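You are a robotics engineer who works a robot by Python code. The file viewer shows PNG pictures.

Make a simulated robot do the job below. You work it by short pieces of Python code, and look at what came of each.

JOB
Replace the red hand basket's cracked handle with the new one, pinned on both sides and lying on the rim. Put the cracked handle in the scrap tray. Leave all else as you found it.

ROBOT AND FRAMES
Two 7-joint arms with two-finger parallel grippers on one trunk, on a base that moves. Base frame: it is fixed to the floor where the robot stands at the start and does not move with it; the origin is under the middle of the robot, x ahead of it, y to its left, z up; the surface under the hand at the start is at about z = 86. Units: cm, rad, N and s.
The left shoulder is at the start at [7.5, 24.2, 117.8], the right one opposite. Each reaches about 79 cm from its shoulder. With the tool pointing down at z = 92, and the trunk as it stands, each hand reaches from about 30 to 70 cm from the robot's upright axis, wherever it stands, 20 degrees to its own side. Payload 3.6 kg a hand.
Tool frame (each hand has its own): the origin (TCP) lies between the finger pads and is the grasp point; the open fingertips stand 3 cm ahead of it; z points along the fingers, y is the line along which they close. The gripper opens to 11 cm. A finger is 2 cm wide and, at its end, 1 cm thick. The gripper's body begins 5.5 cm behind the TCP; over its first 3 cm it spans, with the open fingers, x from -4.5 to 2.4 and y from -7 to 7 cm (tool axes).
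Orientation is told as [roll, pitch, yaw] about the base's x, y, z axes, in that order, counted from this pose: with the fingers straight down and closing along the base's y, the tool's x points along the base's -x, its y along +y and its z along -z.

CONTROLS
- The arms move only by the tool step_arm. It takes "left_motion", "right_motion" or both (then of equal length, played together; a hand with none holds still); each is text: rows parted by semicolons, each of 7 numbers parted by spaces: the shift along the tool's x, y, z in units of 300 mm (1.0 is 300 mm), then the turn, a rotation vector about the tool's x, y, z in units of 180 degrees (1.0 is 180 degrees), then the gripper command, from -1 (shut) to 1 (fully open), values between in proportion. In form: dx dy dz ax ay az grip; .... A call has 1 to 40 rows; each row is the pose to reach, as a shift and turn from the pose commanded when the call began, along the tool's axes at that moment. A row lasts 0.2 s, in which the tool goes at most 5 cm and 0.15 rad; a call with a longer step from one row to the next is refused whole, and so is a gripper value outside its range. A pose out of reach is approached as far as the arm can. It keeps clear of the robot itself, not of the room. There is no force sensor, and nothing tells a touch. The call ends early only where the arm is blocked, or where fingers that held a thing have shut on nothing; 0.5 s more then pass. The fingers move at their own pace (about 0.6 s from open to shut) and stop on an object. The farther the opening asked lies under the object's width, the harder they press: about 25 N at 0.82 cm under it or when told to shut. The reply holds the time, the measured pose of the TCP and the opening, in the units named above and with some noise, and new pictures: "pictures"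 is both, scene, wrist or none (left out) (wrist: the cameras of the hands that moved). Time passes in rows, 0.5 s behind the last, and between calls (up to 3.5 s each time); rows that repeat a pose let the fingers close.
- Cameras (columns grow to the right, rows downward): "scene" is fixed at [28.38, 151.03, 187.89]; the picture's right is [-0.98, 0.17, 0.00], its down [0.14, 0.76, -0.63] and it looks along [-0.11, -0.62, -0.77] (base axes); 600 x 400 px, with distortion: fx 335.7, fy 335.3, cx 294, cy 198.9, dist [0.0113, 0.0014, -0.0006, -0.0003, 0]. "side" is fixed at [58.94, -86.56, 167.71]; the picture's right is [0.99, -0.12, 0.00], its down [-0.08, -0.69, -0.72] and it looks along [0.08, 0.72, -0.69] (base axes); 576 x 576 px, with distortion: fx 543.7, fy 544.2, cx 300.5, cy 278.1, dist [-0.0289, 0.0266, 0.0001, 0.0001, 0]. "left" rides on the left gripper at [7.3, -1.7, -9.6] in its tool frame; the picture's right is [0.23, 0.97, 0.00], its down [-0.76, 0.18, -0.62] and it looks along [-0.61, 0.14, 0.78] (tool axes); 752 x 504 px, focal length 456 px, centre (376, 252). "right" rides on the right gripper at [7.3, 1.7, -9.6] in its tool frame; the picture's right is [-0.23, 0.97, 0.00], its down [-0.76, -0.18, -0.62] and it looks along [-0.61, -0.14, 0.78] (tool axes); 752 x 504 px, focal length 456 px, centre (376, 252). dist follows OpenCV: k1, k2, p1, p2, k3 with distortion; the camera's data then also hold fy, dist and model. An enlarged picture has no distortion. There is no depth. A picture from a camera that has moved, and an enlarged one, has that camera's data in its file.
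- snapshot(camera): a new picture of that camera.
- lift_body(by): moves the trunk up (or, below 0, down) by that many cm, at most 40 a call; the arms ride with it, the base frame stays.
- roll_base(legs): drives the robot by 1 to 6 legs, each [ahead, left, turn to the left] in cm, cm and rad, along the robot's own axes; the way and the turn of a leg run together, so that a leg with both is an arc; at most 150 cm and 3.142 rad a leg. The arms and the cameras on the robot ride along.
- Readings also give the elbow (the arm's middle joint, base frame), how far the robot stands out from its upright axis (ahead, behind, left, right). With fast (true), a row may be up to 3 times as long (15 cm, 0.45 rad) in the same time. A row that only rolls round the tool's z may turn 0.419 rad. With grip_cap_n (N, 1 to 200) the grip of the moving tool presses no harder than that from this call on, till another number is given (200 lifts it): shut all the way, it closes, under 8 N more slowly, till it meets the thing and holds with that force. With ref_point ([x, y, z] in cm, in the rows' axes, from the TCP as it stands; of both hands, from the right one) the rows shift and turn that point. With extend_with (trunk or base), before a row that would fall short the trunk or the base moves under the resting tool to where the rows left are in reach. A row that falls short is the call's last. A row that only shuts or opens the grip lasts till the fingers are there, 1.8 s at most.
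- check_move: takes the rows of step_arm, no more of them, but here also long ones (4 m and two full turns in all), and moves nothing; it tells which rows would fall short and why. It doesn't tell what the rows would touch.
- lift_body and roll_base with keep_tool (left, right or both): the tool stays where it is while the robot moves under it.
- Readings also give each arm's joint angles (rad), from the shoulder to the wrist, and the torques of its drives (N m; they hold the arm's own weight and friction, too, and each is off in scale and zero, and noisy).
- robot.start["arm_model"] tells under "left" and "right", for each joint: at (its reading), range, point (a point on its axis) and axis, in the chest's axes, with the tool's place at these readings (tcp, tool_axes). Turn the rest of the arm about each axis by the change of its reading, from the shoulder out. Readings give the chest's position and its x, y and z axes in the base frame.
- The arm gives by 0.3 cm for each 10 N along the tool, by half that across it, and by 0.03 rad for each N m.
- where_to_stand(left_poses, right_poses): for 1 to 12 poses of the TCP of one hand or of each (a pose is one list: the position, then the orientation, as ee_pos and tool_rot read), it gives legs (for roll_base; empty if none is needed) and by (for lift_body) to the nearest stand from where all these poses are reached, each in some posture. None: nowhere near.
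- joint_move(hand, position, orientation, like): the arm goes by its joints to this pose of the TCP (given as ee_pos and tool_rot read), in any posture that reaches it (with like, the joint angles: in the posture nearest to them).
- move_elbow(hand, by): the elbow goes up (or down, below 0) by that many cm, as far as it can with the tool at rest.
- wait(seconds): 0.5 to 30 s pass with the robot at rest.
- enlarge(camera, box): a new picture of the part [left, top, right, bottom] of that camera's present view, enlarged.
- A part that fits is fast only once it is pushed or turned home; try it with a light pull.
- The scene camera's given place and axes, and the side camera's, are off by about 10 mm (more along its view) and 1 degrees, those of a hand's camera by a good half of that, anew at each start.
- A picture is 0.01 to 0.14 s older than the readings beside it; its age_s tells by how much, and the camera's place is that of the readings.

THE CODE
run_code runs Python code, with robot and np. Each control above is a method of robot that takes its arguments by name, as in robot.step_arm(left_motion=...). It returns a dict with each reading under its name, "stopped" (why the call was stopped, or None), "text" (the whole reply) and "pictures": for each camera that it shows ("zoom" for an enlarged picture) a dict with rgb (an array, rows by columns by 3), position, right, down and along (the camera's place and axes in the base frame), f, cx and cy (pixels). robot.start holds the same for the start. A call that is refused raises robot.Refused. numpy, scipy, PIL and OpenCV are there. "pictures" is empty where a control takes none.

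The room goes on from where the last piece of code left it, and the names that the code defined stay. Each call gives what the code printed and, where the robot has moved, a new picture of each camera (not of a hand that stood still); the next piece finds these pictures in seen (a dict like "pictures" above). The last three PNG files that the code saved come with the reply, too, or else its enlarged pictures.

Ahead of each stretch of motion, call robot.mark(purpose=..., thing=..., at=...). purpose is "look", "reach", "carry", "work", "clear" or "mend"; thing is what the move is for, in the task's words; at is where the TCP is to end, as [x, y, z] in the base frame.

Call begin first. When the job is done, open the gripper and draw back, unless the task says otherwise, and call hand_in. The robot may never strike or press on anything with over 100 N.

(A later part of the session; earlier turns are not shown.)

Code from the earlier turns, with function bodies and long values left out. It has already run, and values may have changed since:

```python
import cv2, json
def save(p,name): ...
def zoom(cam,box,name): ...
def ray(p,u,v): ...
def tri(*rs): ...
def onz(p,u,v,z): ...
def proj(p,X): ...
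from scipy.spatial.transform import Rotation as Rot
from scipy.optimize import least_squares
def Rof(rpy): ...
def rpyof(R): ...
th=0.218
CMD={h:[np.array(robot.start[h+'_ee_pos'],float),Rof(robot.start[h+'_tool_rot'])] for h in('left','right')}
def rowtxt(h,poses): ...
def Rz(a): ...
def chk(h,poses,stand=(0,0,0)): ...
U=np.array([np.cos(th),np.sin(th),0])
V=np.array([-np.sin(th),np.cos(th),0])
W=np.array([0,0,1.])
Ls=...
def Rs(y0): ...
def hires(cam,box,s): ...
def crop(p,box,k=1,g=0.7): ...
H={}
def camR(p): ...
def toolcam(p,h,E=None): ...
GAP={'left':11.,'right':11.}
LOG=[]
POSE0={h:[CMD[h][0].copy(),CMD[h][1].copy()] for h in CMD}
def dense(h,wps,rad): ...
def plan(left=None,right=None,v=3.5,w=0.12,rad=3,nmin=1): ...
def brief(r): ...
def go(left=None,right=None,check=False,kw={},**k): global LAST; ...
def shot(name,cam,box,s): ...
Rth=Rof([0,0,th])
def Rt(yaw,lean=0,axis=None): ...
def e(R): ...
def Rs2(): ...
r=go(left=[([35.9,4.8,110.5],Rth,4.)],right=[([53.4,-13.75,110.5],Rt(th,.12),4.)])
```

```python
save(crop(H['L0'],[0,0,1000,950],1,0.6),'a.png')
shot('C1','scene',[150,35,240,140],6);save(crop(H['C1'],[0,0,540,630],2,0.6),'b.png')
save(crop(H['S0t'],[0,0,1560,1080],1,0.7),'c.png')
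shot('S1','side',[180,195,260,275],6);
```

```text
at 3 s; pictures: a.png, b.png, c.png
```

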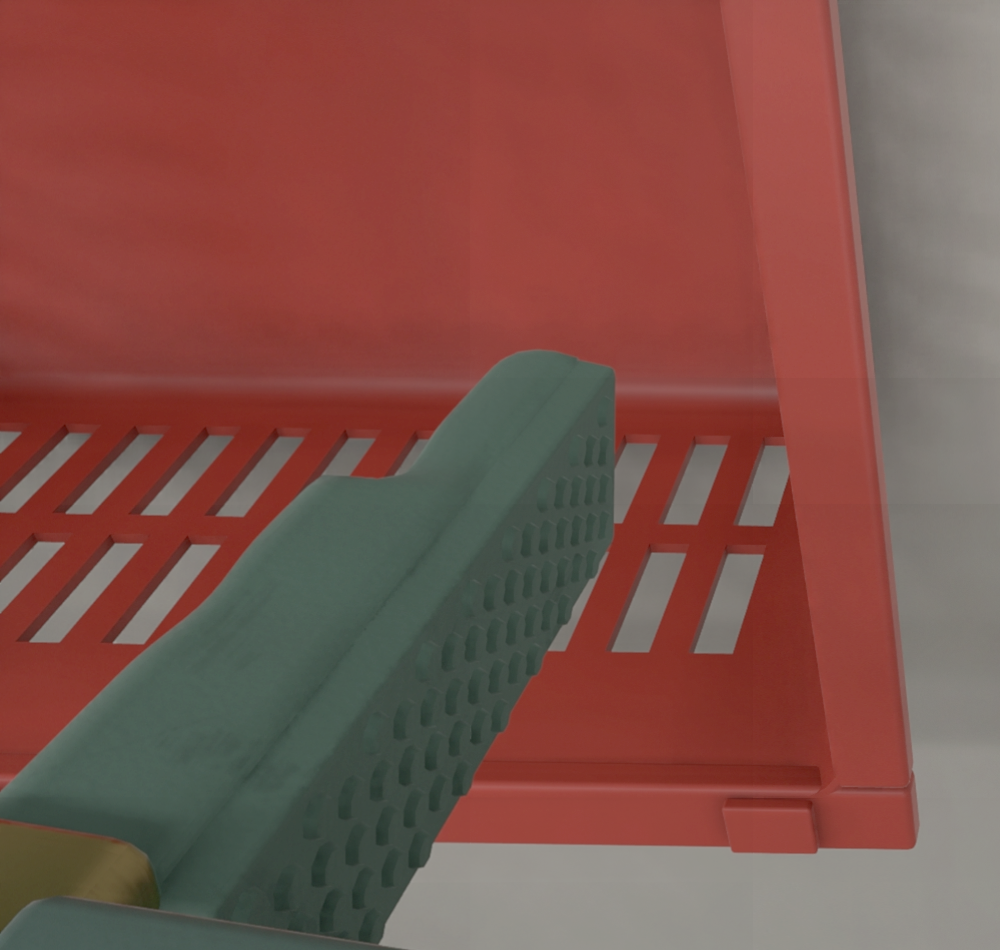

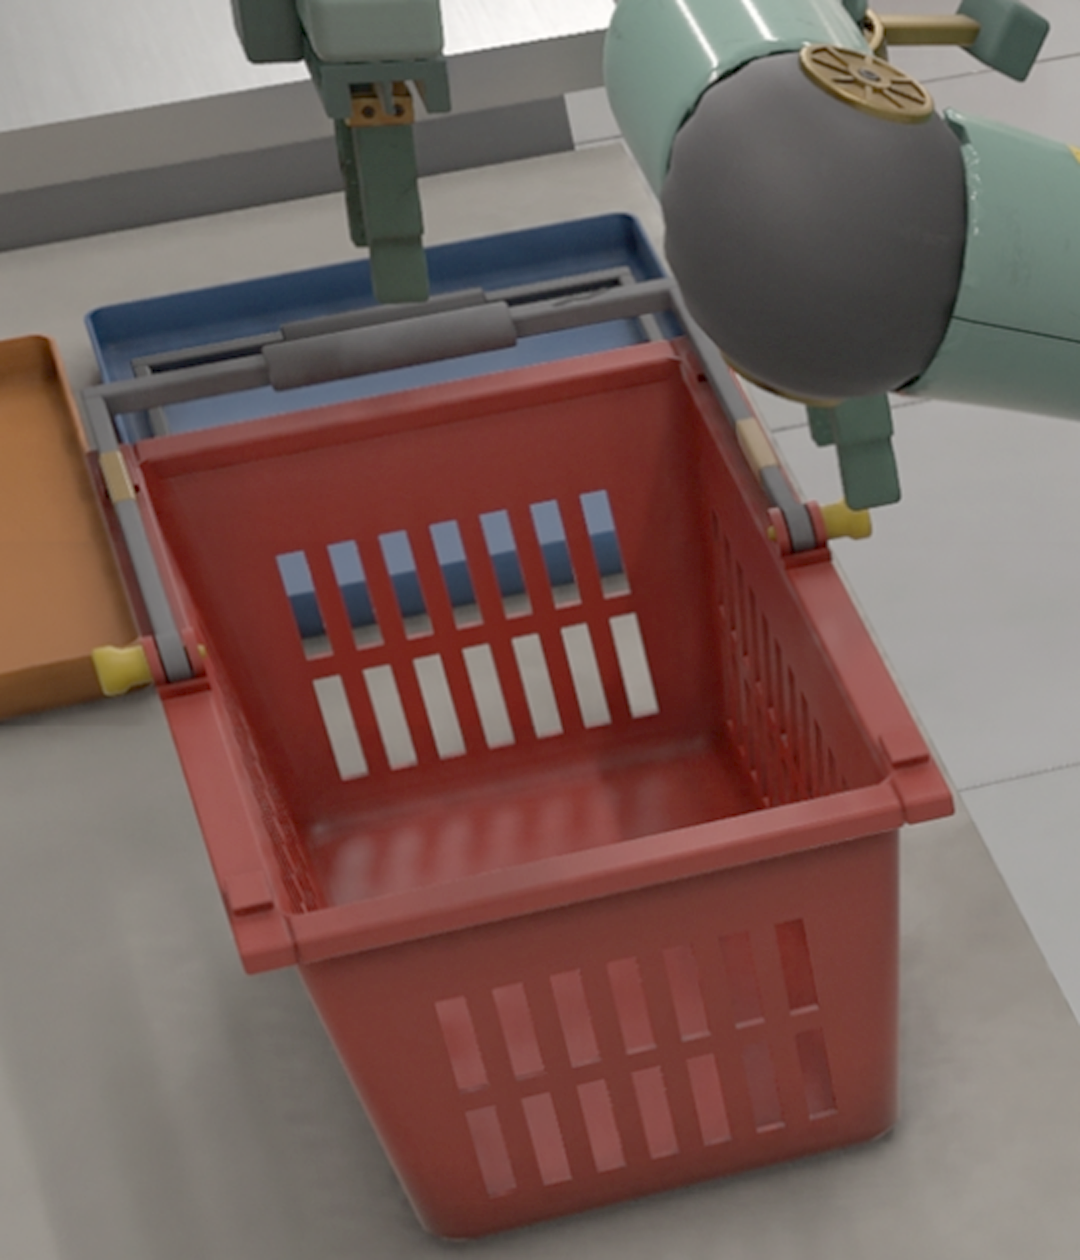

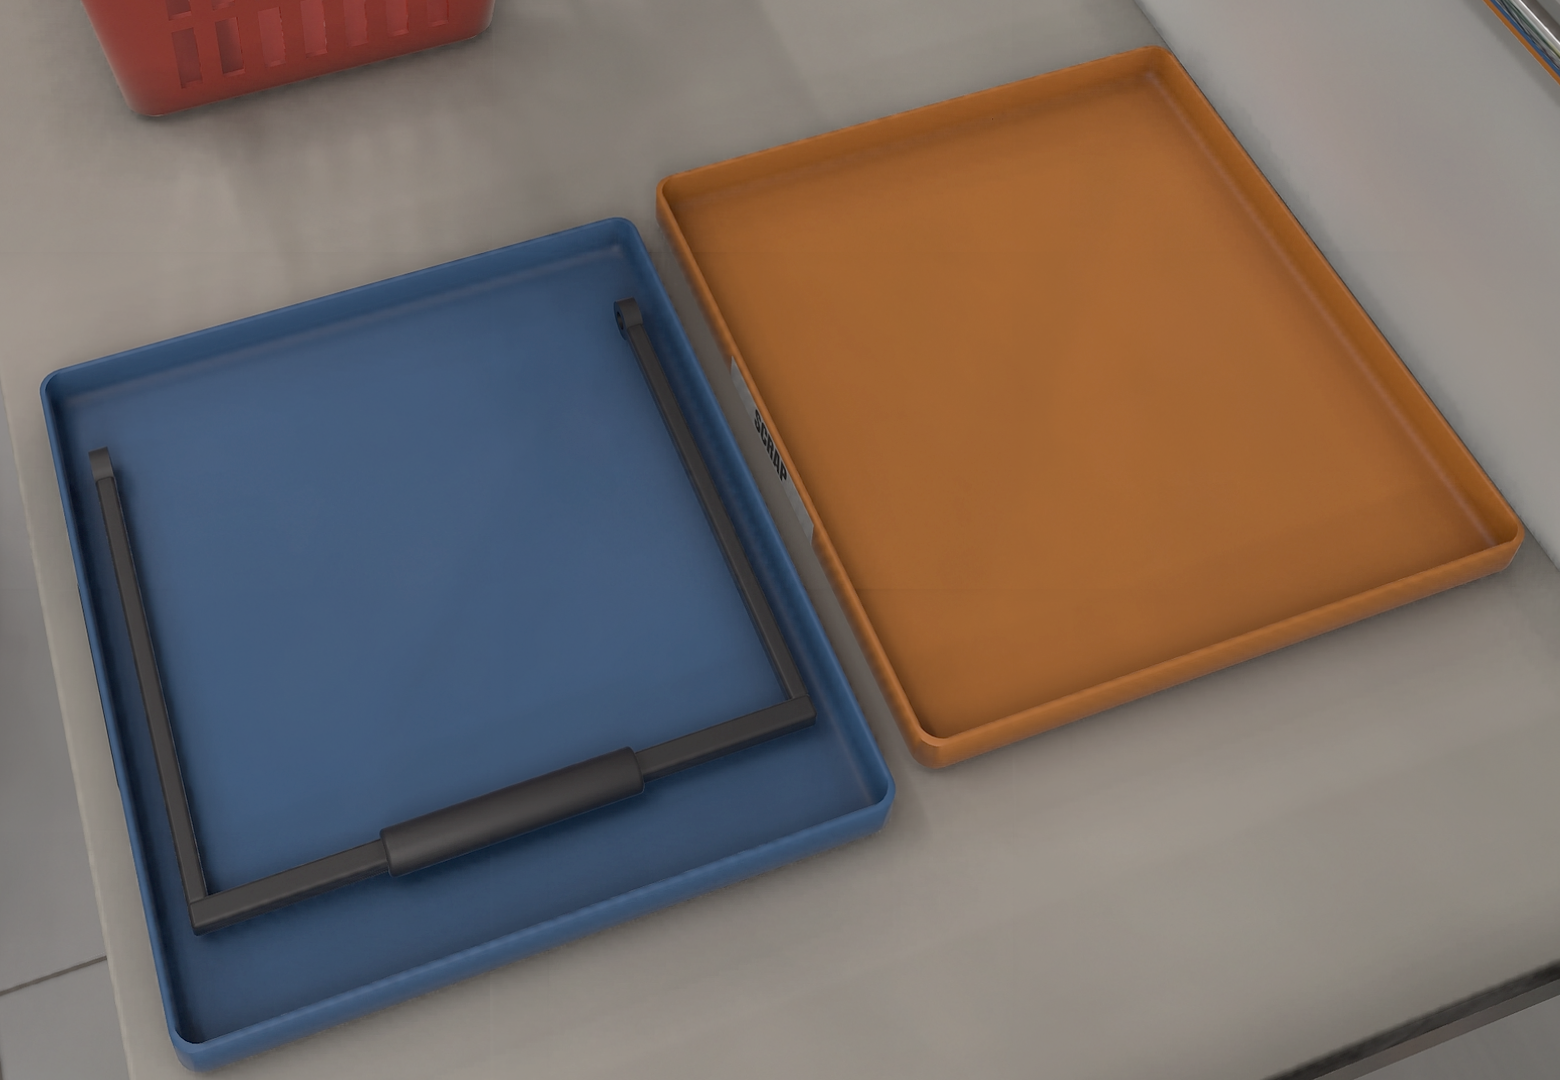

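```python
def nomR(y):
    a=np.array([-0.6066,-np.sign(y)*0.1410,0.7824]);a/=np.linalg.norm(a);r=np.cross([0,0,-1.],a);r/=np.linalg.norm(r);return np.array([r,np.cross(a,r),a]).T
NOM={'left':(np.array([7.3,-1.7,-9.6]),nomR(-1.7)),'right':(np.array([7.3,1.7,-9.6]),nomR(1.7))}
def tcp_from_pic(p):
    c,M=NOM[p['cam']];R=camR(p)@M.T;return p['position']-R@c,R
H['L0']['read']=H['R0']['read']=robot.start
def fk(h,r):
    m=robot.start['arm_model'][h];P=np.array(m['tcp']);R=np.array(m['tool_axes']).T
    for i in range(6,-1,-1):
        a=np.array(m['axis'][i]);Q=Rot.from_rotvec(a/np.linalg.norm(a)*(r[h+'_joint angles'][i]-m['at'][i])).as_matrix();P=Q@(P-m['point'][i])+m['point'][i];R=Q@R
    C=np.array(r['chest axes']).T;return C@P+r['chest position'],C@R
def cmp(k):
    p=H[k];h=p['cam'];P,R=tcp_from_pic(p);F=fk(h,p['read']);print(k,'pic',P.round(2),rpyof(R).round(4),'read',p['read'][h+'_ee_pos'],p['read'][h+'_tool_rot'],'fk',F[0].round(2),rpyof(F[1]).round(4),'cmd',p['cmd'][0].round(2))
for k in('L0','L1','R0','R1'):cmp(k)
PAR={}
def par(n,v,s): PAR[n]=[np.atleast_1d(np.array(v,float)),np.atleast_1d(np.array(v,float)),np.array(s,float)]
for c in('left','right'): par('e_'+c,np.zeros(6),[.5]*3+[.009]*3)
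for c in('side','scene'): par('e_'+c,np.zeros(6),[1.2]*3+[.017]*3)
par('B0',[50.3,8,103.3,th],[5,5,5,.2])
for n,v in dict(p=2.,w=1.2,zt1=-10,ut1=10,zt2=-5,ut2=10.6,zb1=-14,ub1=9.7,pe=2.,vt1=16,vt2=17,a=13,b=19,zr=-1.3,uh=14.8,rh=.9,Lg=22,zg=0,rg=1,hg=5).items(): par(n,v,5)
par('hw',1,.05);par('pe_',0.03,.05);par('tipz',3,.03)
def addview(k):
    p=H[k]
    if p['cam'] in CMD: par('v_'+k,np.zeros(6),[.07]*3+[.0012]*3)
for k in('L0','L1','R0','R1'):addview(k)
def rv(v): return cv2.Rodrigues(np.asarray(v,float))[0]
def ext(q,h): c,M=NOM[h];e=q['e_'+h];return c+e[:3],rv(e[3:])@M
def tcpv(q,k):
    if '_t' not in H[k]: H[k]['_t']=tcp_from_pic(H[k])
    P,R=H[k]['_t'];e=q.get('v_'+k,np.zeros(6));return P+e[:3],rv(e[3:])@R
def camq(q,k,tool=False):
    key=('_c',k,tool)
    if key in q and q.get('_cache'): return q[key]
    p=H[k];h=p['cam']
    if h in CMD:
        c,M=ext(q,h)
        if not tool: P,R=tcpv(q,k);c,M=P+R@c,R@M
    else: e=q['e_'+h];c,M=p['position']+e[:3],rv(e[3:])@camR(p)
    o=dict(position=c,right=M[:,0],down=M[:,1],along=M[:,2],f=p['f'],cx=p['cx'],cy=p['cy'],rgb=p['rgb']);q[key]=o;return o
def Bw(q,X,B='B0'):
    b=q[B];c,s=np.cos(b[3]),np.sin(b[3]);return np.array([b[0]+c*X[0]-s*X[1],b[1]+s*X[0]+c*X[1],b[2]+X[2]])
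OBS=[]
def ob(k,fn,uv,s=1.2,tool=False,tag=''): OBS.append((k+' '+tag+str(uv),lambda q:(proj(camq(q,k,tool),fn(q))-np.array(uv)-.5)/s))
def obB(k,fn,uv,s=1.2,B='B0'): ob(k,lambda q:Bw(q,fn(q),B),uv,s)
def sil(k,fa,fb,fr,uv,s=1.2,tool=False):
    def f(q):
        c=camq(q,k,tool);o,d=ray(c,uv[0]+.5,uv[1]+.5);a,b=fa(q),fb(q);n=np.cross(d,b-a);n/=np.linalg.norm(n)
        return np.array([(abs((a-o)@n)-fr(q))*c['f']/np.linalg.norm((a+b)/2-o)/s])
    OBS.append((k+' sil'+str(uv),f))
def slot(k,row,sg,d,side=1,B='B0',s=1.2):
    for i,uv in d.items(): obB(k,lambda q,i=i:(side*q['u'+row],i*q['p']+sg*q['w']/2,q['z'+row]),uv,s,B)
def eslot(k,row,sg,d,side=1,sc=1,B='B0'):
    for j,uv in d.items(): obB(k,lambda q,j=j:(j*q['pe']+sg*q['w']/2,side*q['v'+row],q['z'+row]),np.array(uv)/sc,1.2,B)
slot('L1','t1',1,{-6:(429,908),-5:(502,921),-4:(575,932)});slot('L1','t1',-1,{1:(901,984),3:(1040,1005),5:(1175,1026),6:(1241,1036)})
slot('L1','b1',-1,{-6:(446,793),-4:(587,815)});slot('L1','b1',1,{1:(953,877),4:(1145,909),6:(1267,930)})
slot('L1','b1',-1,{-6:(376,132),0:(946,265),6:(1455,383)},-1);slot('L1','b1',1,{-6:(425,143),0:(991,275),6:(1493,392)},-1)
slot('L0','t1',1,{6:(774,526),5:(699,524),-1:(245,517),-3:(92,514)});slot('L0','t2',1,{6:(734,654),5:(650,652),-1:(141,644),-2:(56,643)})
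slot('R1','t1',-1,{-6:(1476,458),-4:(1664,419),-1:(1969,358)});slot('R1','t2',-1,{-5:(1633,613),-4:(1742,593),-2:(1970,551)});slot('R1','b1',1,{-6:(1482,339),-4:(1658,302),-1:(1936,244)})
slot('R0','t1',-1,{-6:(1611,602),-5:(1684,576)});slot('R0','t2',-1,{-6:(1671,731)});slot('R0','b1',1,{-6:(1606,508)})
eslot('S0','t2',-1,{3:(637,233),1:(529,254),-1:(418,274)});eslot('S0','t1',-1,{3:(656,360),0:(497,392),-3:(334,424)})
eslot('C1','t2',1,{3:(276,556),0:(429,524),-3:(579,494)},-1,2);eslot('C1','t1',1,{3:(312,680),0:(462,648),-3:(608,617)},-1,2)
eslot('L1','t1',-1,{3:(268,776),2:(255,712),0:(227,570),-1:(212,490)},-1);eslot('L1','t2',-1,{2:(102,853),1:(80,781),-1:(28,617)},-1)
for k,sx,sy,uv,s in[('S0',1,1,(795,63),3),('L0',1,1,(914,850),4),('C1',1,1,(122.5,479),2),('C1',-1,1,(476.5,397.5),2)]: obB(k,lambda q,sx=sx,sy=sy:(sx*q['a'],sy*q['b'],q['zr']),uv,s)
for k,sx,uv,s in[('L1',-1,(911.5,355),4),('S0',-1,(123,456),2),('S0',1,(970,288),2),('C1',1,(54.5,335),1.5)]: obB(k,lambda q,sx=sx:(sx*q['uh'],0,0),uv,s)
for uv in[(840,355),(982,358)]: sil('L1',lambda q:Bw(q,(-15,0,0)),lambda q:Bw(q,(-14,0,0)),lambda q:q['rh'],uv)
ga=lambda q:Bw(q,(-q['hg'],-q['Lg'],q['zg']));gb=lambda q:Bw(q,(q['hg'],-q['Lg'],q['zg']))
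for k,l in dict(R1=[(846,25),(1083,692),(1020,2),(1197,665)],R0=[(1151,462),(1340,822),(1238,415),(1413,793)],S0=[(533,760),(862,686),(548,819),(876,744)]).items():
    for uv in l: sil(k,ga,gb,lambda q:q['rg'],uv,2)
for k,f,uv in[('S0',ga,(538,789)),('S0',gb,(872,715)),('R0',ga,(1195,433)),('C1',gb,(134,184)),('C1',ga,(256,161))]: ob(k,f,uv,4)
def pad(k,sx,sy,gap,uv,s=1.5): ob(k,lambda q:np.array([sx*q['hw'],sy*(gap/2+q['pe_']),q['tipz']]),uv,s,True,'pad')
pad('L0',1,-1,11,(615,368));pad('L0',-1,-1,11,(614,537));pad('L0',1,1,11,(1671,601));pad('L0',-1,1,11,(1591,740))
pad('R0',1,-1,11,(590,536));pad('R0',-1,-1,11,(668,684));pad('R0',1,1,11,(1682,302));pad('R0',-1,1,11,(1679,483))
pad('L1',1,1,4,(1365,534));pad('L1',-1,1,4,(1306,684));pad('L1',1,-1,4,(972,447));pad('R1',1,-1,4,(902,469));pad('R1',-1,-1,4,(960,628));pad('R1',1,1,4,(1309,382))
def free(n,d,s=1.5):
    par(n,tri(*[ray(H[k],*uv) for k,uv in d.items()])[0],10)
    for k,uv in d.items(): ob(k,lambda q:q[n],uv,s,tag=n)
free('lab1',dict(R0=(920,845),R1=(562,632),S0t=(732,357)));free('lab2',dict(R0=(726,915),R1=(292,688),S0t=(813,524)));free('neye',dict(R0=(965,721),R1=(630,484),S0t=(620,321)))
def solve(names=None,obs=None,show=()):
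    global Q
    names=names or list(PAR);obs=obs or OBS
    def unpack(x):
        q={n:(v[0] if len(v[0])>1 else v[0][0]) for n,v in PAR.items()};i=0
        for n in names: m=len(PAR[n][0]);q[n]=x[i:i+m] if m>1 else x[i];i+=m
        q['_cache']=True;return q
    x0=np.concatenate([PAR[n][0] for n in names]);xp=np.concatenate([PAR[n][1] for n in names]);sg=np.concatenate([np.broadcast_to(PAR[n][2],PAR[n][0].shape) for n in names])
    def res(x): q=unpack(x);return np.concatenate([f(q) for _,f in obs]+[(x-xp)/sg])
    s=least_squares(res,x0,x_scale='jac',max_nfev=40);s=least_squares(res,s.x,x_scale='jac',loss='soft_l1',f_scale=2,max_nfev=15)
    sd=np.sqrt(np.diag(np.linalg.inv(s.jac.T@s.jac)));Q=unpack(s.x);Q['_cache']=False;i=0
    for n in names:
        m=len(PAR[n][0]);PAR[n][0]=s.x[i:i+m].copy()
        if show=='all' or n in show: print(n,s.x[i:i+m].round(4),'+-',sd[i:i+m].round(3))
        i+=m
    print('rms',np.sqrt(np.mean(s.fun**2)))
    for t,f in obs:
        if np.abs(f(Q)).max()>2.5: print('  out',t,f(Q).round(1))
solve(show='all')
```

```text
L0 pic [ 43.9   27.26 116.79] [-0.0003 -0.0007  0.0027] read [43.8, 27.31, 116.99] [0.0, 0.0, 0.001] fk [ 43.59  27.31 116.84] [ 0.0013 -0.0008 -0.0001] cmd [ 43.85  27.28 116.9 ]
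L1 pic [ 36.     4.93 110.44] [ 0.0033 -0.0018  0.2146] read [35.88, 4.95, 110.47] [0.002, -0.002, 0.212] fk [ 35.71   4.9  110.45] [ 0.0027 -0.0021  0.2144] cmd [ 35.9   4.8 110.5]
R0 pic [ 45.69 -15.68 117.23] [0.0005 0.0004 0.0005] read [45.6, -15.65, 117.19] [0.001, 0.0, -0.001] fk [ 45.45 -15.7  117.1 ] [-0.0012  0.0008  0.    ] cmd [ 45.65 -15.68 117.15]
R1 pic [ 53.35 -13.67 110.51] [ 0.0008 -0.1214  0.218 ] read [53.23, -13.72, 110.52] [0.001, -0.121, 0.218] fk [ 53.17 -13.71 110.46] [ 0.002  -0.1219  0.2183] cmd [ 53.4  -13.75 110.5 ]
e_left [ 0.0102 -0.2799 -0.0735  0.0028 -0.0007 -0.0095] +- [0.032 0.022 0.047 0.001 0.002 0.001]
e_right [-0.6821  0.1325 -0.0702  0.0163  0.0036  0.0045] +- [0.04  0.036 0.049 0.002 0.003 0.001]
e_side [-1.036e-01  4.532e-01 -1.219e-01 -1.000e-02 -4.000e-04 -8.000e-04] +- [0.291 0.347 0.513 0.003 0.002 0.002]
e_scene [ 1.1073 -0.4498  0.8822 -0.0086  0.0082 -0.0062] +- [0.603 0.7   0.748 0.004 0.004 0.003]
B0 [ 50.2836   5.041  103.9636   0.2215] +- [0.069 0.044 0.117 0.001]
p [2.1013] +- [0.005]
w [1.0624] +- [0.017]
zt1 [-11.3281] +- [0.09]
ut1 [10.0539] +- [0.041]
zt2 [-5.8988] +- [0.082]
ut2 [10.6543] +- [0.042]
zb1 [-15.7788] +- [0.091]
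ub1 [9.7547] +- [0.028]
pe [2.1086] +- [0.009]
vt1 [15.5626] +- [0.046]
vt2 [16.1965] +- [0.047]
a [12.8301] +- [0.086]
b [18.1241] +- [0.095]
zr [-1.0975] +- [0.123]
uh [14.2866] +- [0.059]
rh [0.8513] +- [0.012]
Lg [19.9783] +- [0.051]
zg [-0.0951] +- [0.089]
rg [0.8826] +- [0.012]
hg [4.9848] +- [0.066]
hw [0.9752] +- [0.006]
pe_ [0.0853] +- [0.011]
tipz [3.0021] +- [0.03]
v_L0 [ 0.0304  0.0014 -0.0551  0.0005  0.0003 -0.0003] +- [0.058 0.063 0.061 0.001 0.001 0.001]
v_L1 [-0.0976 -0.022   0.0967  0.0002 -0.0002 -0.0003] +- [0.063 0.045 0.061 0.001 0.001 0.001]
v_R0 [-0.0026  0.0192 -0.0311 -0.0003  0.0001 -0.0003] +- [0.056 0.051 0.059 0.001 0.001 0.001]
v_R1 [ 0.0533  0.002  -0.0005 -0.0006 -0.0002  0.001 ] +- [0.053 0.049 0.048 0.001 0.001 0.001]
lab1 [ 71.4526 -30.3496  88.0268] +- [0.158 0.123 0.164]
lab2 [ 73.3575 -39.158   88.1541] +- [0.167 0.155 0.163]
neye [ 66.83   -27.2305  87.1969] +- [0.14  0.111 0.168]
rms 0.6926758887295701
  out L1 (429, 908) [-5.3  0.4]
at 3 s; pictures: none, as the robot has not moved
```

```python
def rectify(c,O,A,Bv,ra,rb,s=150,g=0.6,grid=0.5):
    "view of plane O + a*A + b*Bv; a to the right, b up"
    a=np.arange(ra[0],ra[1],1/s);b=np.arange(rb[1],rb[0],-1/s);aa,bb=np.meshgrid(a,b)
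    X=O+aa[...,None]*A+bb[...,None]*Bv-c['position'];z=X@c['along']
    mx=(c['cx']-.5+c['f']*(X@c['right'])/z).astype(np.float32);my=(c['cy']-.5+c['f']*(X@c['down'])/z).astype(np.float32)
    im=(255*(cv2.remap(c['rgb'],mx,my,cv2.INTER_CUBIC)/255.)**g).astype(np.uint8);ov=im.copy()
    for t in np.arange(np.ceil(ra[0]/grid)*grid,ra[1],grid):
        x=int(round((t-ra[0])*s));cv2.line(ov,(x,0),(x,len(b)),(0,255,255),1)
    for t in np.arange(np.ceil(rb[0]/grid)*grid,rb[1],grid):
        y=int(round((rb[1]-t)*s));cv2.line(ov,(0,y),(len(a),y),(0,255,255),1)
    im=cv2.addWeighted(im,.7,ov,.3,0)
    for t in np.arange(np.ceil(ra[0]/grid)*grid,ra[1],grid): cv2.putText(im,'%.1f'%t,(int((t-ra[0])*s)+2,12),0,.4,(255,255,255),1)
    for t in np.arange(np.ceil(rb[0]/grid)*grid,rb[1],grid): cv2.putText(im,'%.1f'%t,(2,int((rb[1]-t)*s)-2),0,.4,(255,255,255),1)
    return im
def axes(t): return np.array([np.cos(t),np.sin(t),0]),np.array([-np.sin(t),np.cos(t),0])
def axview(c,O,A,ra,rb=(-1.6,1.6),s=150,**k):
    n=np.cross(A,O-c['position']);n/=np.linalg.norm(n);return rectify(c,O,A,n,ra,rb,s,**k)
th=Q['B0'][3];U,V=axes(th);O=Q['B0'][:3].copy()
save(np.vstack([axview(camq(Q,'S0'),O,U,(10,16)),axview(camq(Q,'S0'),O,U,(-16,-10)),axview(camq(Q,'L1'),O,U,(-16,-10))]),'a.png')
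```

```text
at 3 s; pictures: a.png
```

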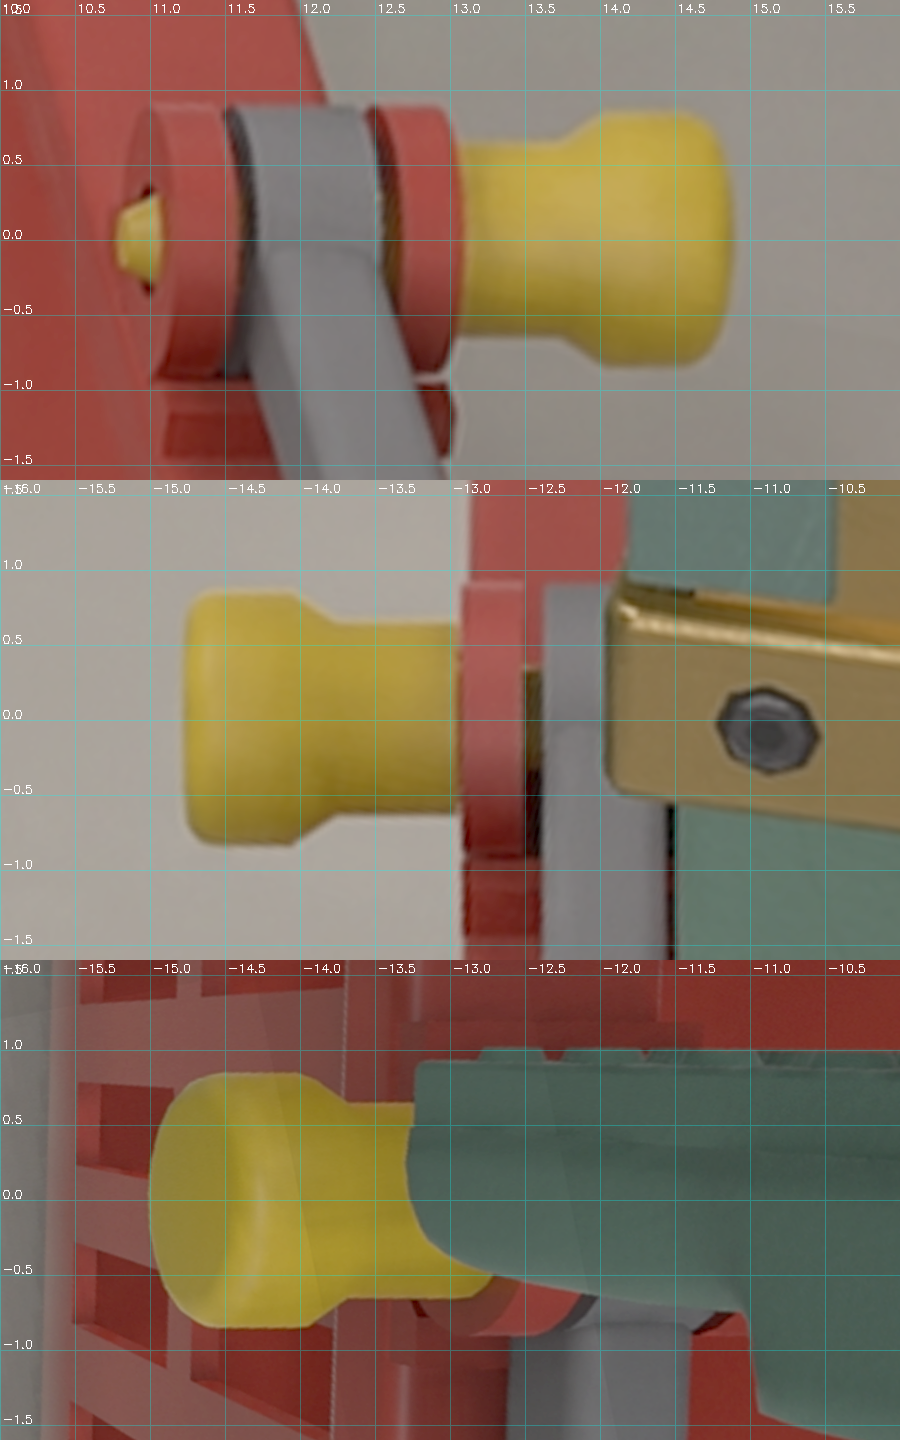

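```python
offL=np.array([0.02,0.12,0.0]);offR=np.array([-0.03,0.06,0.0])
RL=Rot.from_rotvec([-0.003,0.001,0.0035]).as_matrix()@Rof([0,0,th]);RR=Rt(th,.12)
PL=Bw(Q,(-14.35,0,2.3))-offL;PR=Bw(Q,(-0.5,-19.98,-0.1))-2.38*RR[:,2]-offR
robot.mark(purpose='reach',thing="cracked handle and its near pin",at=PL.tolist())
r=go(left=[(PL+2.8*W,RL,3.4),(PL,RL,3.0)],right=[(PR+2.8*W,RR,3.4),(PR,RR,3.0)],v=1.5,rad=1.2)
if r:
    shot('L2','left',[0,0,752,420],3);shot('R2','right',[0,0,752,420],3);cmp('L2');cmp('R2')
    save(crop(H['L2'],[300,200,1800,1100],1,0.6),'a.png');save(crop(H['R2'],[600,0,2100,1000],1,0.6),'b.png')
```

```text
t 4.5 stopped None base [-0.02, 0.28, 0.003] chest [5.61, -0.08, 117.99]
  left [36.2, 1.73, 106.21] [-0.001, 0.005, 0.223] 2.99 cmd [ 36.26   1.77 106.26] q [2.087, 0.297, -1.674, 2.007, 2.419, -1.719, 2.417] tq [12.67, 2.18, 5.34, -2.54, -0.06, 0.19, -0.18]
  right [53.88, -14.57, 106.28] [0.001, -0.12, 0.218] 3.05 cmd [ 53.94 -14.68 106.23] q [2.054, 0.557, -1.798, 1.618, -1.904, 1.714, -2.854] tq [16.51, 0.6, 7.01, -2.89, -0.11, -0.14, 0.01]
L2 pic [ 36.28   1.58 106.27] [-0.001   0.0068  0.2235] read [36.2, 1.73, 106.21] [-0.001, 0.005, 0.223] fk [ 36.17   1.62 106.27] [-0.0011  0.0044  0.2218] cmd [ 36.26   1.77 106.26]
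R2 pic [ 53.99 -14.65 106.4 ] [ 0.0024 -0.1201  0.2164] read [53.88, -14.57, 106.28] [0.001, -0.12, 0.218] fk [ 53.87 -14.73 106.36] [ 0.002  -0.1197  0.2181] cmd [ 53.94 -14.68 106.23]
at 4 s; pictures: scene, right, left, side, a.png, b.png
```

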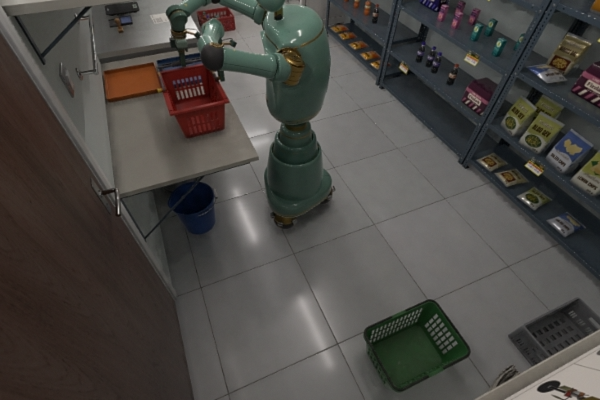

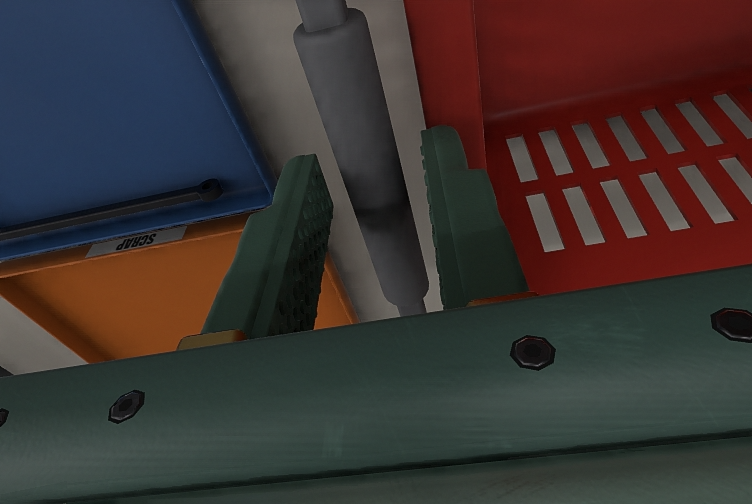

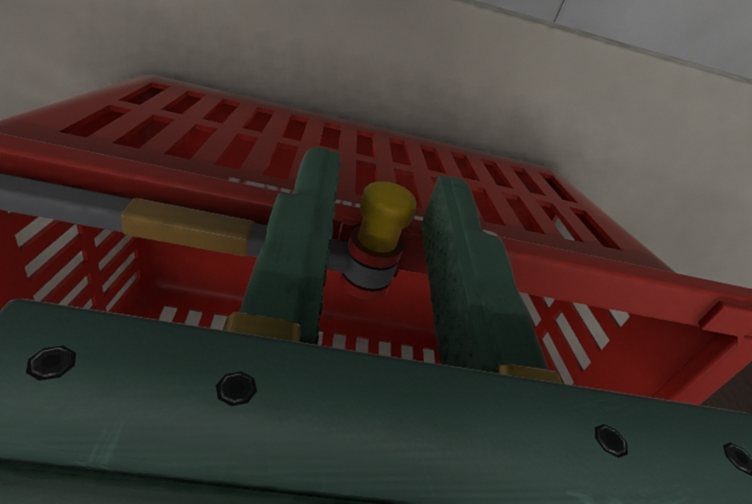

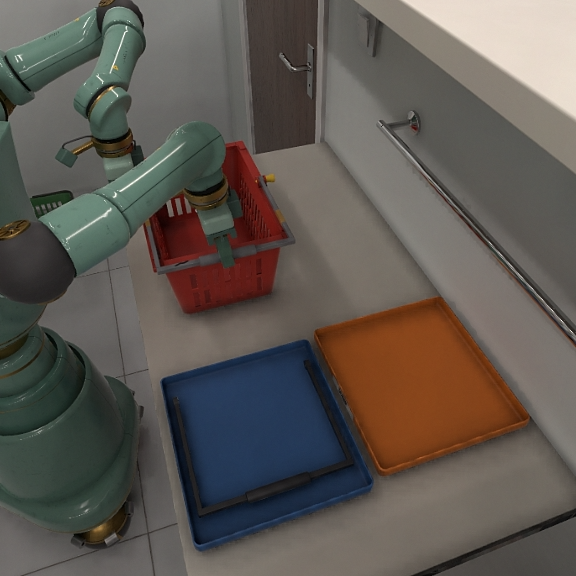

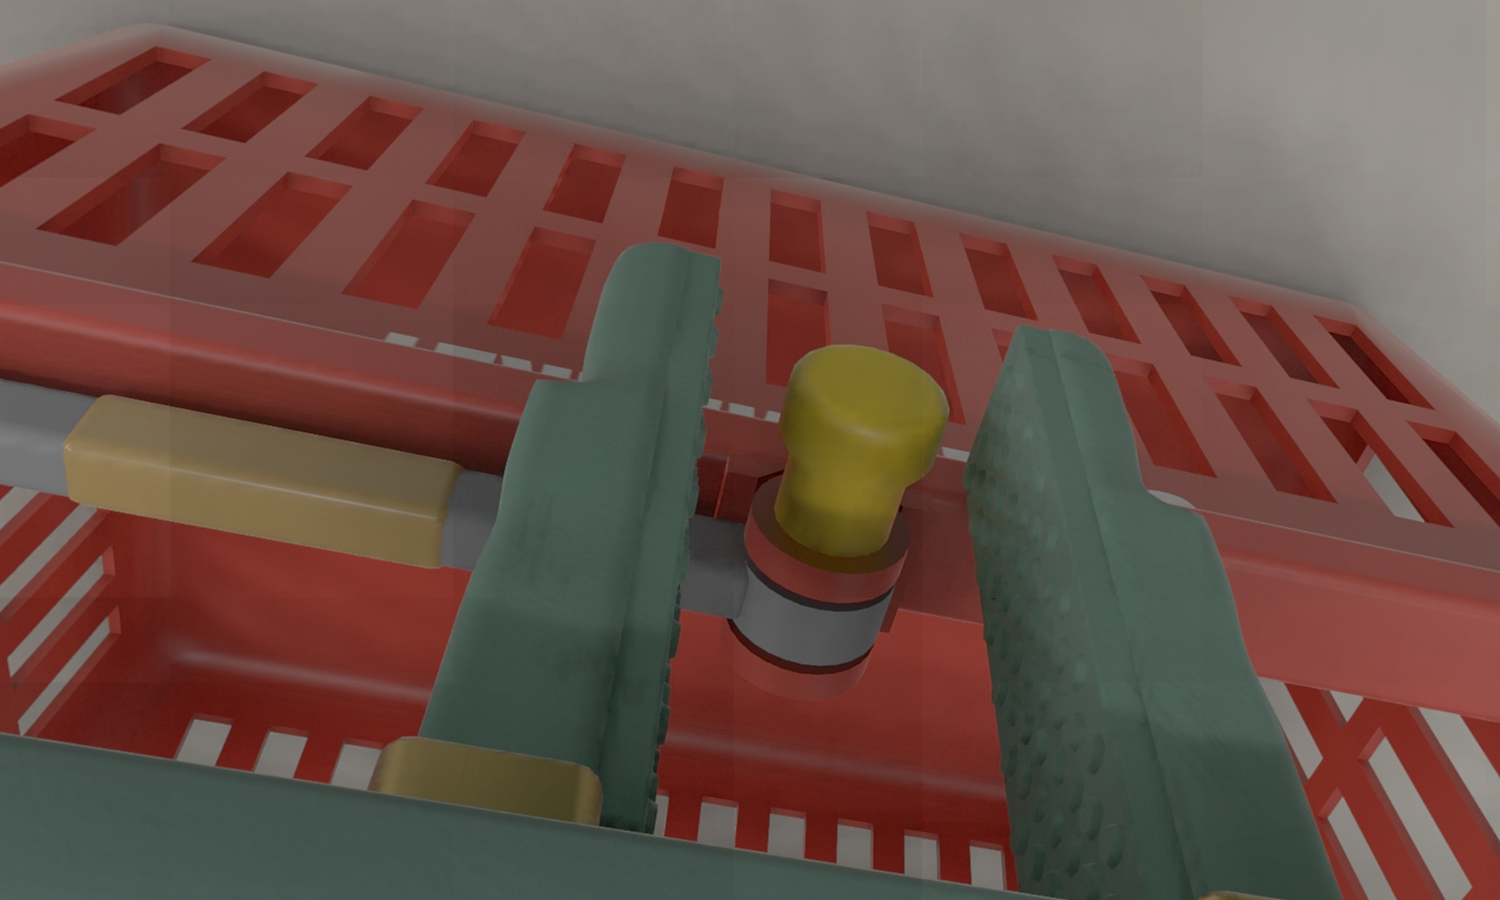

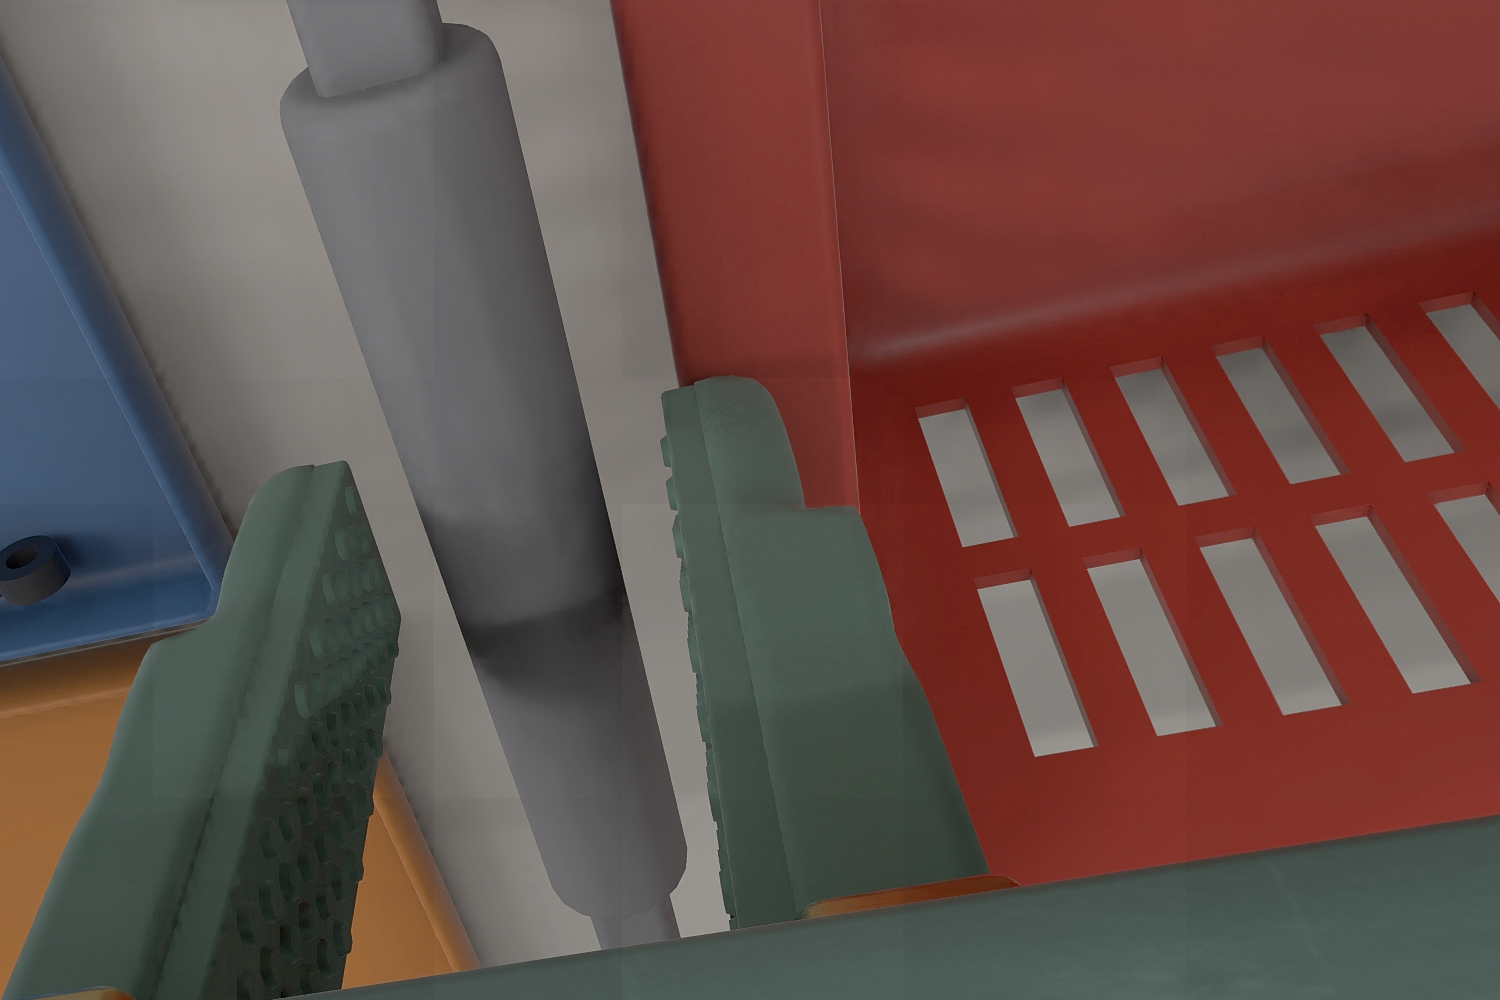

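```python
addview('L2');addview('R2')
par('ul',12.92,.03);par('rl',.9,.01);par('rn',.64,.02)
def sh(d,o): return {i:(u+o[0],v+o[1]) for i,(u,v) in d.items()}
AN=np.linspace(0,2*np.pi,181)
def projN(c,X):
    X=X-c['position'];z=X@c['along'];return np.stack([c['cx']+c['f']*(X@c['right'])/z,c['cy']+c['f']*(X@c['down'])/z],-1)
def circpts(C,A,r):
    A=A/np.linalg.norm(A);e1=np.cross(A,[0,0,1.]);e1/=np.linalg.norm(e1);e2=np.cross(A,e1);return C+r*(np.cos(AN)[:,None]*e1+np.sin(AN)[:,None]*e2)
def circ(k,fc,fa,fr,uv,s=1.2,tool=False):
    def f(q):
        p=projN(camq(q,k,tool),circpts(fc(q),fa(q),fr(q)));x=np.array(uv)+.5;m=(p[1:]+p[:-1])/2;i=np.argmin(((m-x)**2).sum(1));t=p[i+1]-p[i];e=x-p[i]
        return np.array([(t[0]*e[1]-t[1]*e[0])/np.linalg.norm(t)/s])
    OBS.append((k+' circ'+str(uv),f))
def lug(k,sx,du,uv,B='B0',s=1.2): circ(k,lambda q:Bw(q,(sx*(q['ul']-du),0,0),B),lambda q:axes(q[B][3])[0],lambda q:q['rl'],uv,s)
o=np.array((300,200))
slot('L2','b1',-1,sh({-6:(157,46),0:(772,190),6:(1316,315)},o),-1);slot('L2','b1',1,sh({-6:(211,60),0:(820,200),6:(1355,324)},o),-1)
slot('L2','b1',-1,sh({-6:(196,719)},o));slot('L2','b1',1,sh({1:(737,807),5:(1000,849)},o))
for uv,rr in[((781,415),'rh'),((948,425),'rh'),((777,505),'rn'),((893,525),'rn')]: sil('L2',lambda q:Bw(q,(-15,0,0)),lambda q:Bw(q,(-14,0,0)),lambda q,rr=rr:q[rr],o+uv)
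for uv in[(830,572),(770,553),(890,565)]: lug('L2',-1,0,o+uv)
lug('L2',-1,.4,o+(825,603))
pad('L2',1,-1,3,o+(721,258));pad('L2',1,1,3,o+(1018,324));pad('L2',-1,1,3,o+(963,476))
o=np.array((600,0))
for uv in[(281,128),(551,882),(499,57),(686,842)]: sil('R2',ga,gb,lambda q:q['rg'],o+uv,1.5)
slot('R2','t1',-1,sh({-6:(963,547),-4:(1180,505),-2:(1406,462)},o));slot('R2','t2',-1,sh({-6:(1035,756),-4:(1283,715),-3:(1412,693)},o));slot('R2','b1',1,sh({-6:(964,408),-4:(1161,368),-1:(1471,304)},o))
pad('R2',1,-1,3,o+(346,459));pad('R2',-1,-1,3,o+(401,617));pad('R2',1,1,3,o+(661,392));ob('R2',lambda q:q['neye'],o+(20,557),1.5)
solve(show=['e_left','e_right','e_side','B0','zg','Lg','zr','ul','uh','rh','rg','v_L2','v_R2','neye','tipz'])
def intool(k,X): P,R=tcpv(Q,k);return R.T@(X-P)
print('knob',intool('L2',Bw(Q,(-14.35,0,0))),tcpv(Q,'L2')[1].T@axes(Q['B0'][3])[0])
print('grip',intool('R2',Bw(Q,(-.5,-Q['Lg'],Q['zg']))),tcpv(Q,'R2')[1].T@axes(Q['B0'][3])[0])
```

```text
e_left [ 0.0431 -0.2849 -0.0826  0.0023 -0.002  -0.0094] +- [0.026 0.018 0.043 0.001 0.002 0.001]
e_right [-0.6721  0.1521 -0.077   0.0178  0.0033  0.0039] +- [0.035 0.027 0.045 0.002 0.002 0.001]
e_side [-0.1455  0.3831  0.0691 -0.0111 -0.0007 -0.0013] +- [0.275 0.319 0.405 0.003 0.002 0.002]
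B0 [ 50.2976   5.012  103.9639   0.2212] +- [0.053 0.039 0.086 0.001]
zr [-1.1104] +- [0.113]
uh [14.3112] +- [0.05]
rh [0.8467] +- [0.008]
Lg [19.9844] +- [0.045]
zg [-0.0759] +- [0.085]
rg [0.8925] +- [0.01]
tipz [3.0022] +- [0.03]
neye [ 66.8477 -27.3139  87.2003] +- [0.121 0.088 0.148]
v_L2 [-0.0001  0.0954  0.0167  0.001  -0.0006 -0.0002] +- [0.045 0.039 0.048 0.001 0.001 0.001]
v_R2 [-0.0028  0.0177 -0.0178 -0.0007 -0.0001  0.0015] +- [0.044 0.041 0.042 0.001 0.001 0.001]
ul [12.9155] +- [0.028]
rms 0.781619635686258
  out L1 (429, 908) [-5.5  0.2]
  out L0 pad(614, 537) [-0.5  2.7]
  out R0 pad(1679, 483) [0.4 3. ]
  out L2 circ[1070  753] [-5.8]
  out L2 circ[1190  765] [2.9]
knob [-0.07208323  0.1775579   2.3212147 ] [-0.99998007 -0.00205964 -0.00596836]
grip [ 0.09053914 -0.00783324  2.50101963] [-0.9927948   0.00300456  0.11978926]
at 4 s; pictures: none, as the robot has not moved
```

```python
OBS[:]=[o_ for o_ in OBS if not o_[0].startswith(('L1 (429','L2 circ[1070','L2 circ[1190'))]
PL=CMD['left'][0]+0.17*V+0.04*U;RL=Rot.from_rotvec(-0.003*V).as_matrix()@CMD['left'][1]
PR=CMD['right'][0]-0.12*W;RR=Rz(0.002)@CMD['right'][1]
def rows(left=None,right=None,**kw):
    global LAST
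    pl={h:[(np.array(P,float),R,float(np.clip(g/5.5-1,-1,1))) for P,R,g in p] for h,p in(('left',left),('right',right)) if p}
    r=robot.step_arm(**{h+'_motion':rowtxt(h,p) for h,p in pl.items()},**kw)
    for h,p in pl.items(): CMD[h]=[p[-1][0].copy(),p[-1][1].copy()];GAP[h]=(p[-1][2]+1)*5.5
    LAST=r;LOG.append((r,{h:[CMD[h][0].copy(),CMD[h][1].copy()] for h in CMD}));brief(r)
    if r['stopped']: print(r['text'])
    return r
r=rows(left=[(PL,RL,2.5),(PL,RL,0)],right=[(PR,RR,2.5),(PR,RR,0)])
shot('L3','left',[100,40,600,400],3);shot('S3','side',[240,130,310,260],6);cmp('L3')
save(crop(H['L3'],[0,80,1500,980],1,0.6),'a.png')
save(np.vstack([axview(camq(Q,'S0'),O,U,(10,16)),axview(camq(Q,'S3'),O,U,(10,16))]),'b.png')
```

```text
t 5.1 stopped None base [-0.02, 0.28, 0.003] chest [5.61, -0.1, 117.99]
  left [36.2, 1.9, 106.22] [-0.004, -0.003, 0.223] 1.51 cmd [ 36.27   1.94 106.26] q [2.086, 0.305, -1.674, 2.016, 2.409, -1.716, 2.419] tq [12.74, 2.35, 5.34, -2.93, -0.14, -0.2, -0.13]
  right [53.94, -14.65, 106.12] [0.001, -0.12, 0.226] 1.67 cmd [ 53.94 -14.68 106.11] q [2.051, 0.557, -1.799, 1.616, -1.904, 1.71, -2.861] tq [16.78, 0.05, 6.8, -2.64, -0.08, -0.06, -0.01]
L3 pic [ 36.4    1.81 106.24] [-0.0037 -0.0029  0.2225] read [36.2, 1.9, 106.22] [-0.004, -0.003, 0.223] fk [ 36.22   1.79 106.22] [-0.0052 -0.0012  0.2228] cmd [ 36.27   1.94 106.26]
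at 5 s; pictures: scene, right, left, side, a.png, b.png
```

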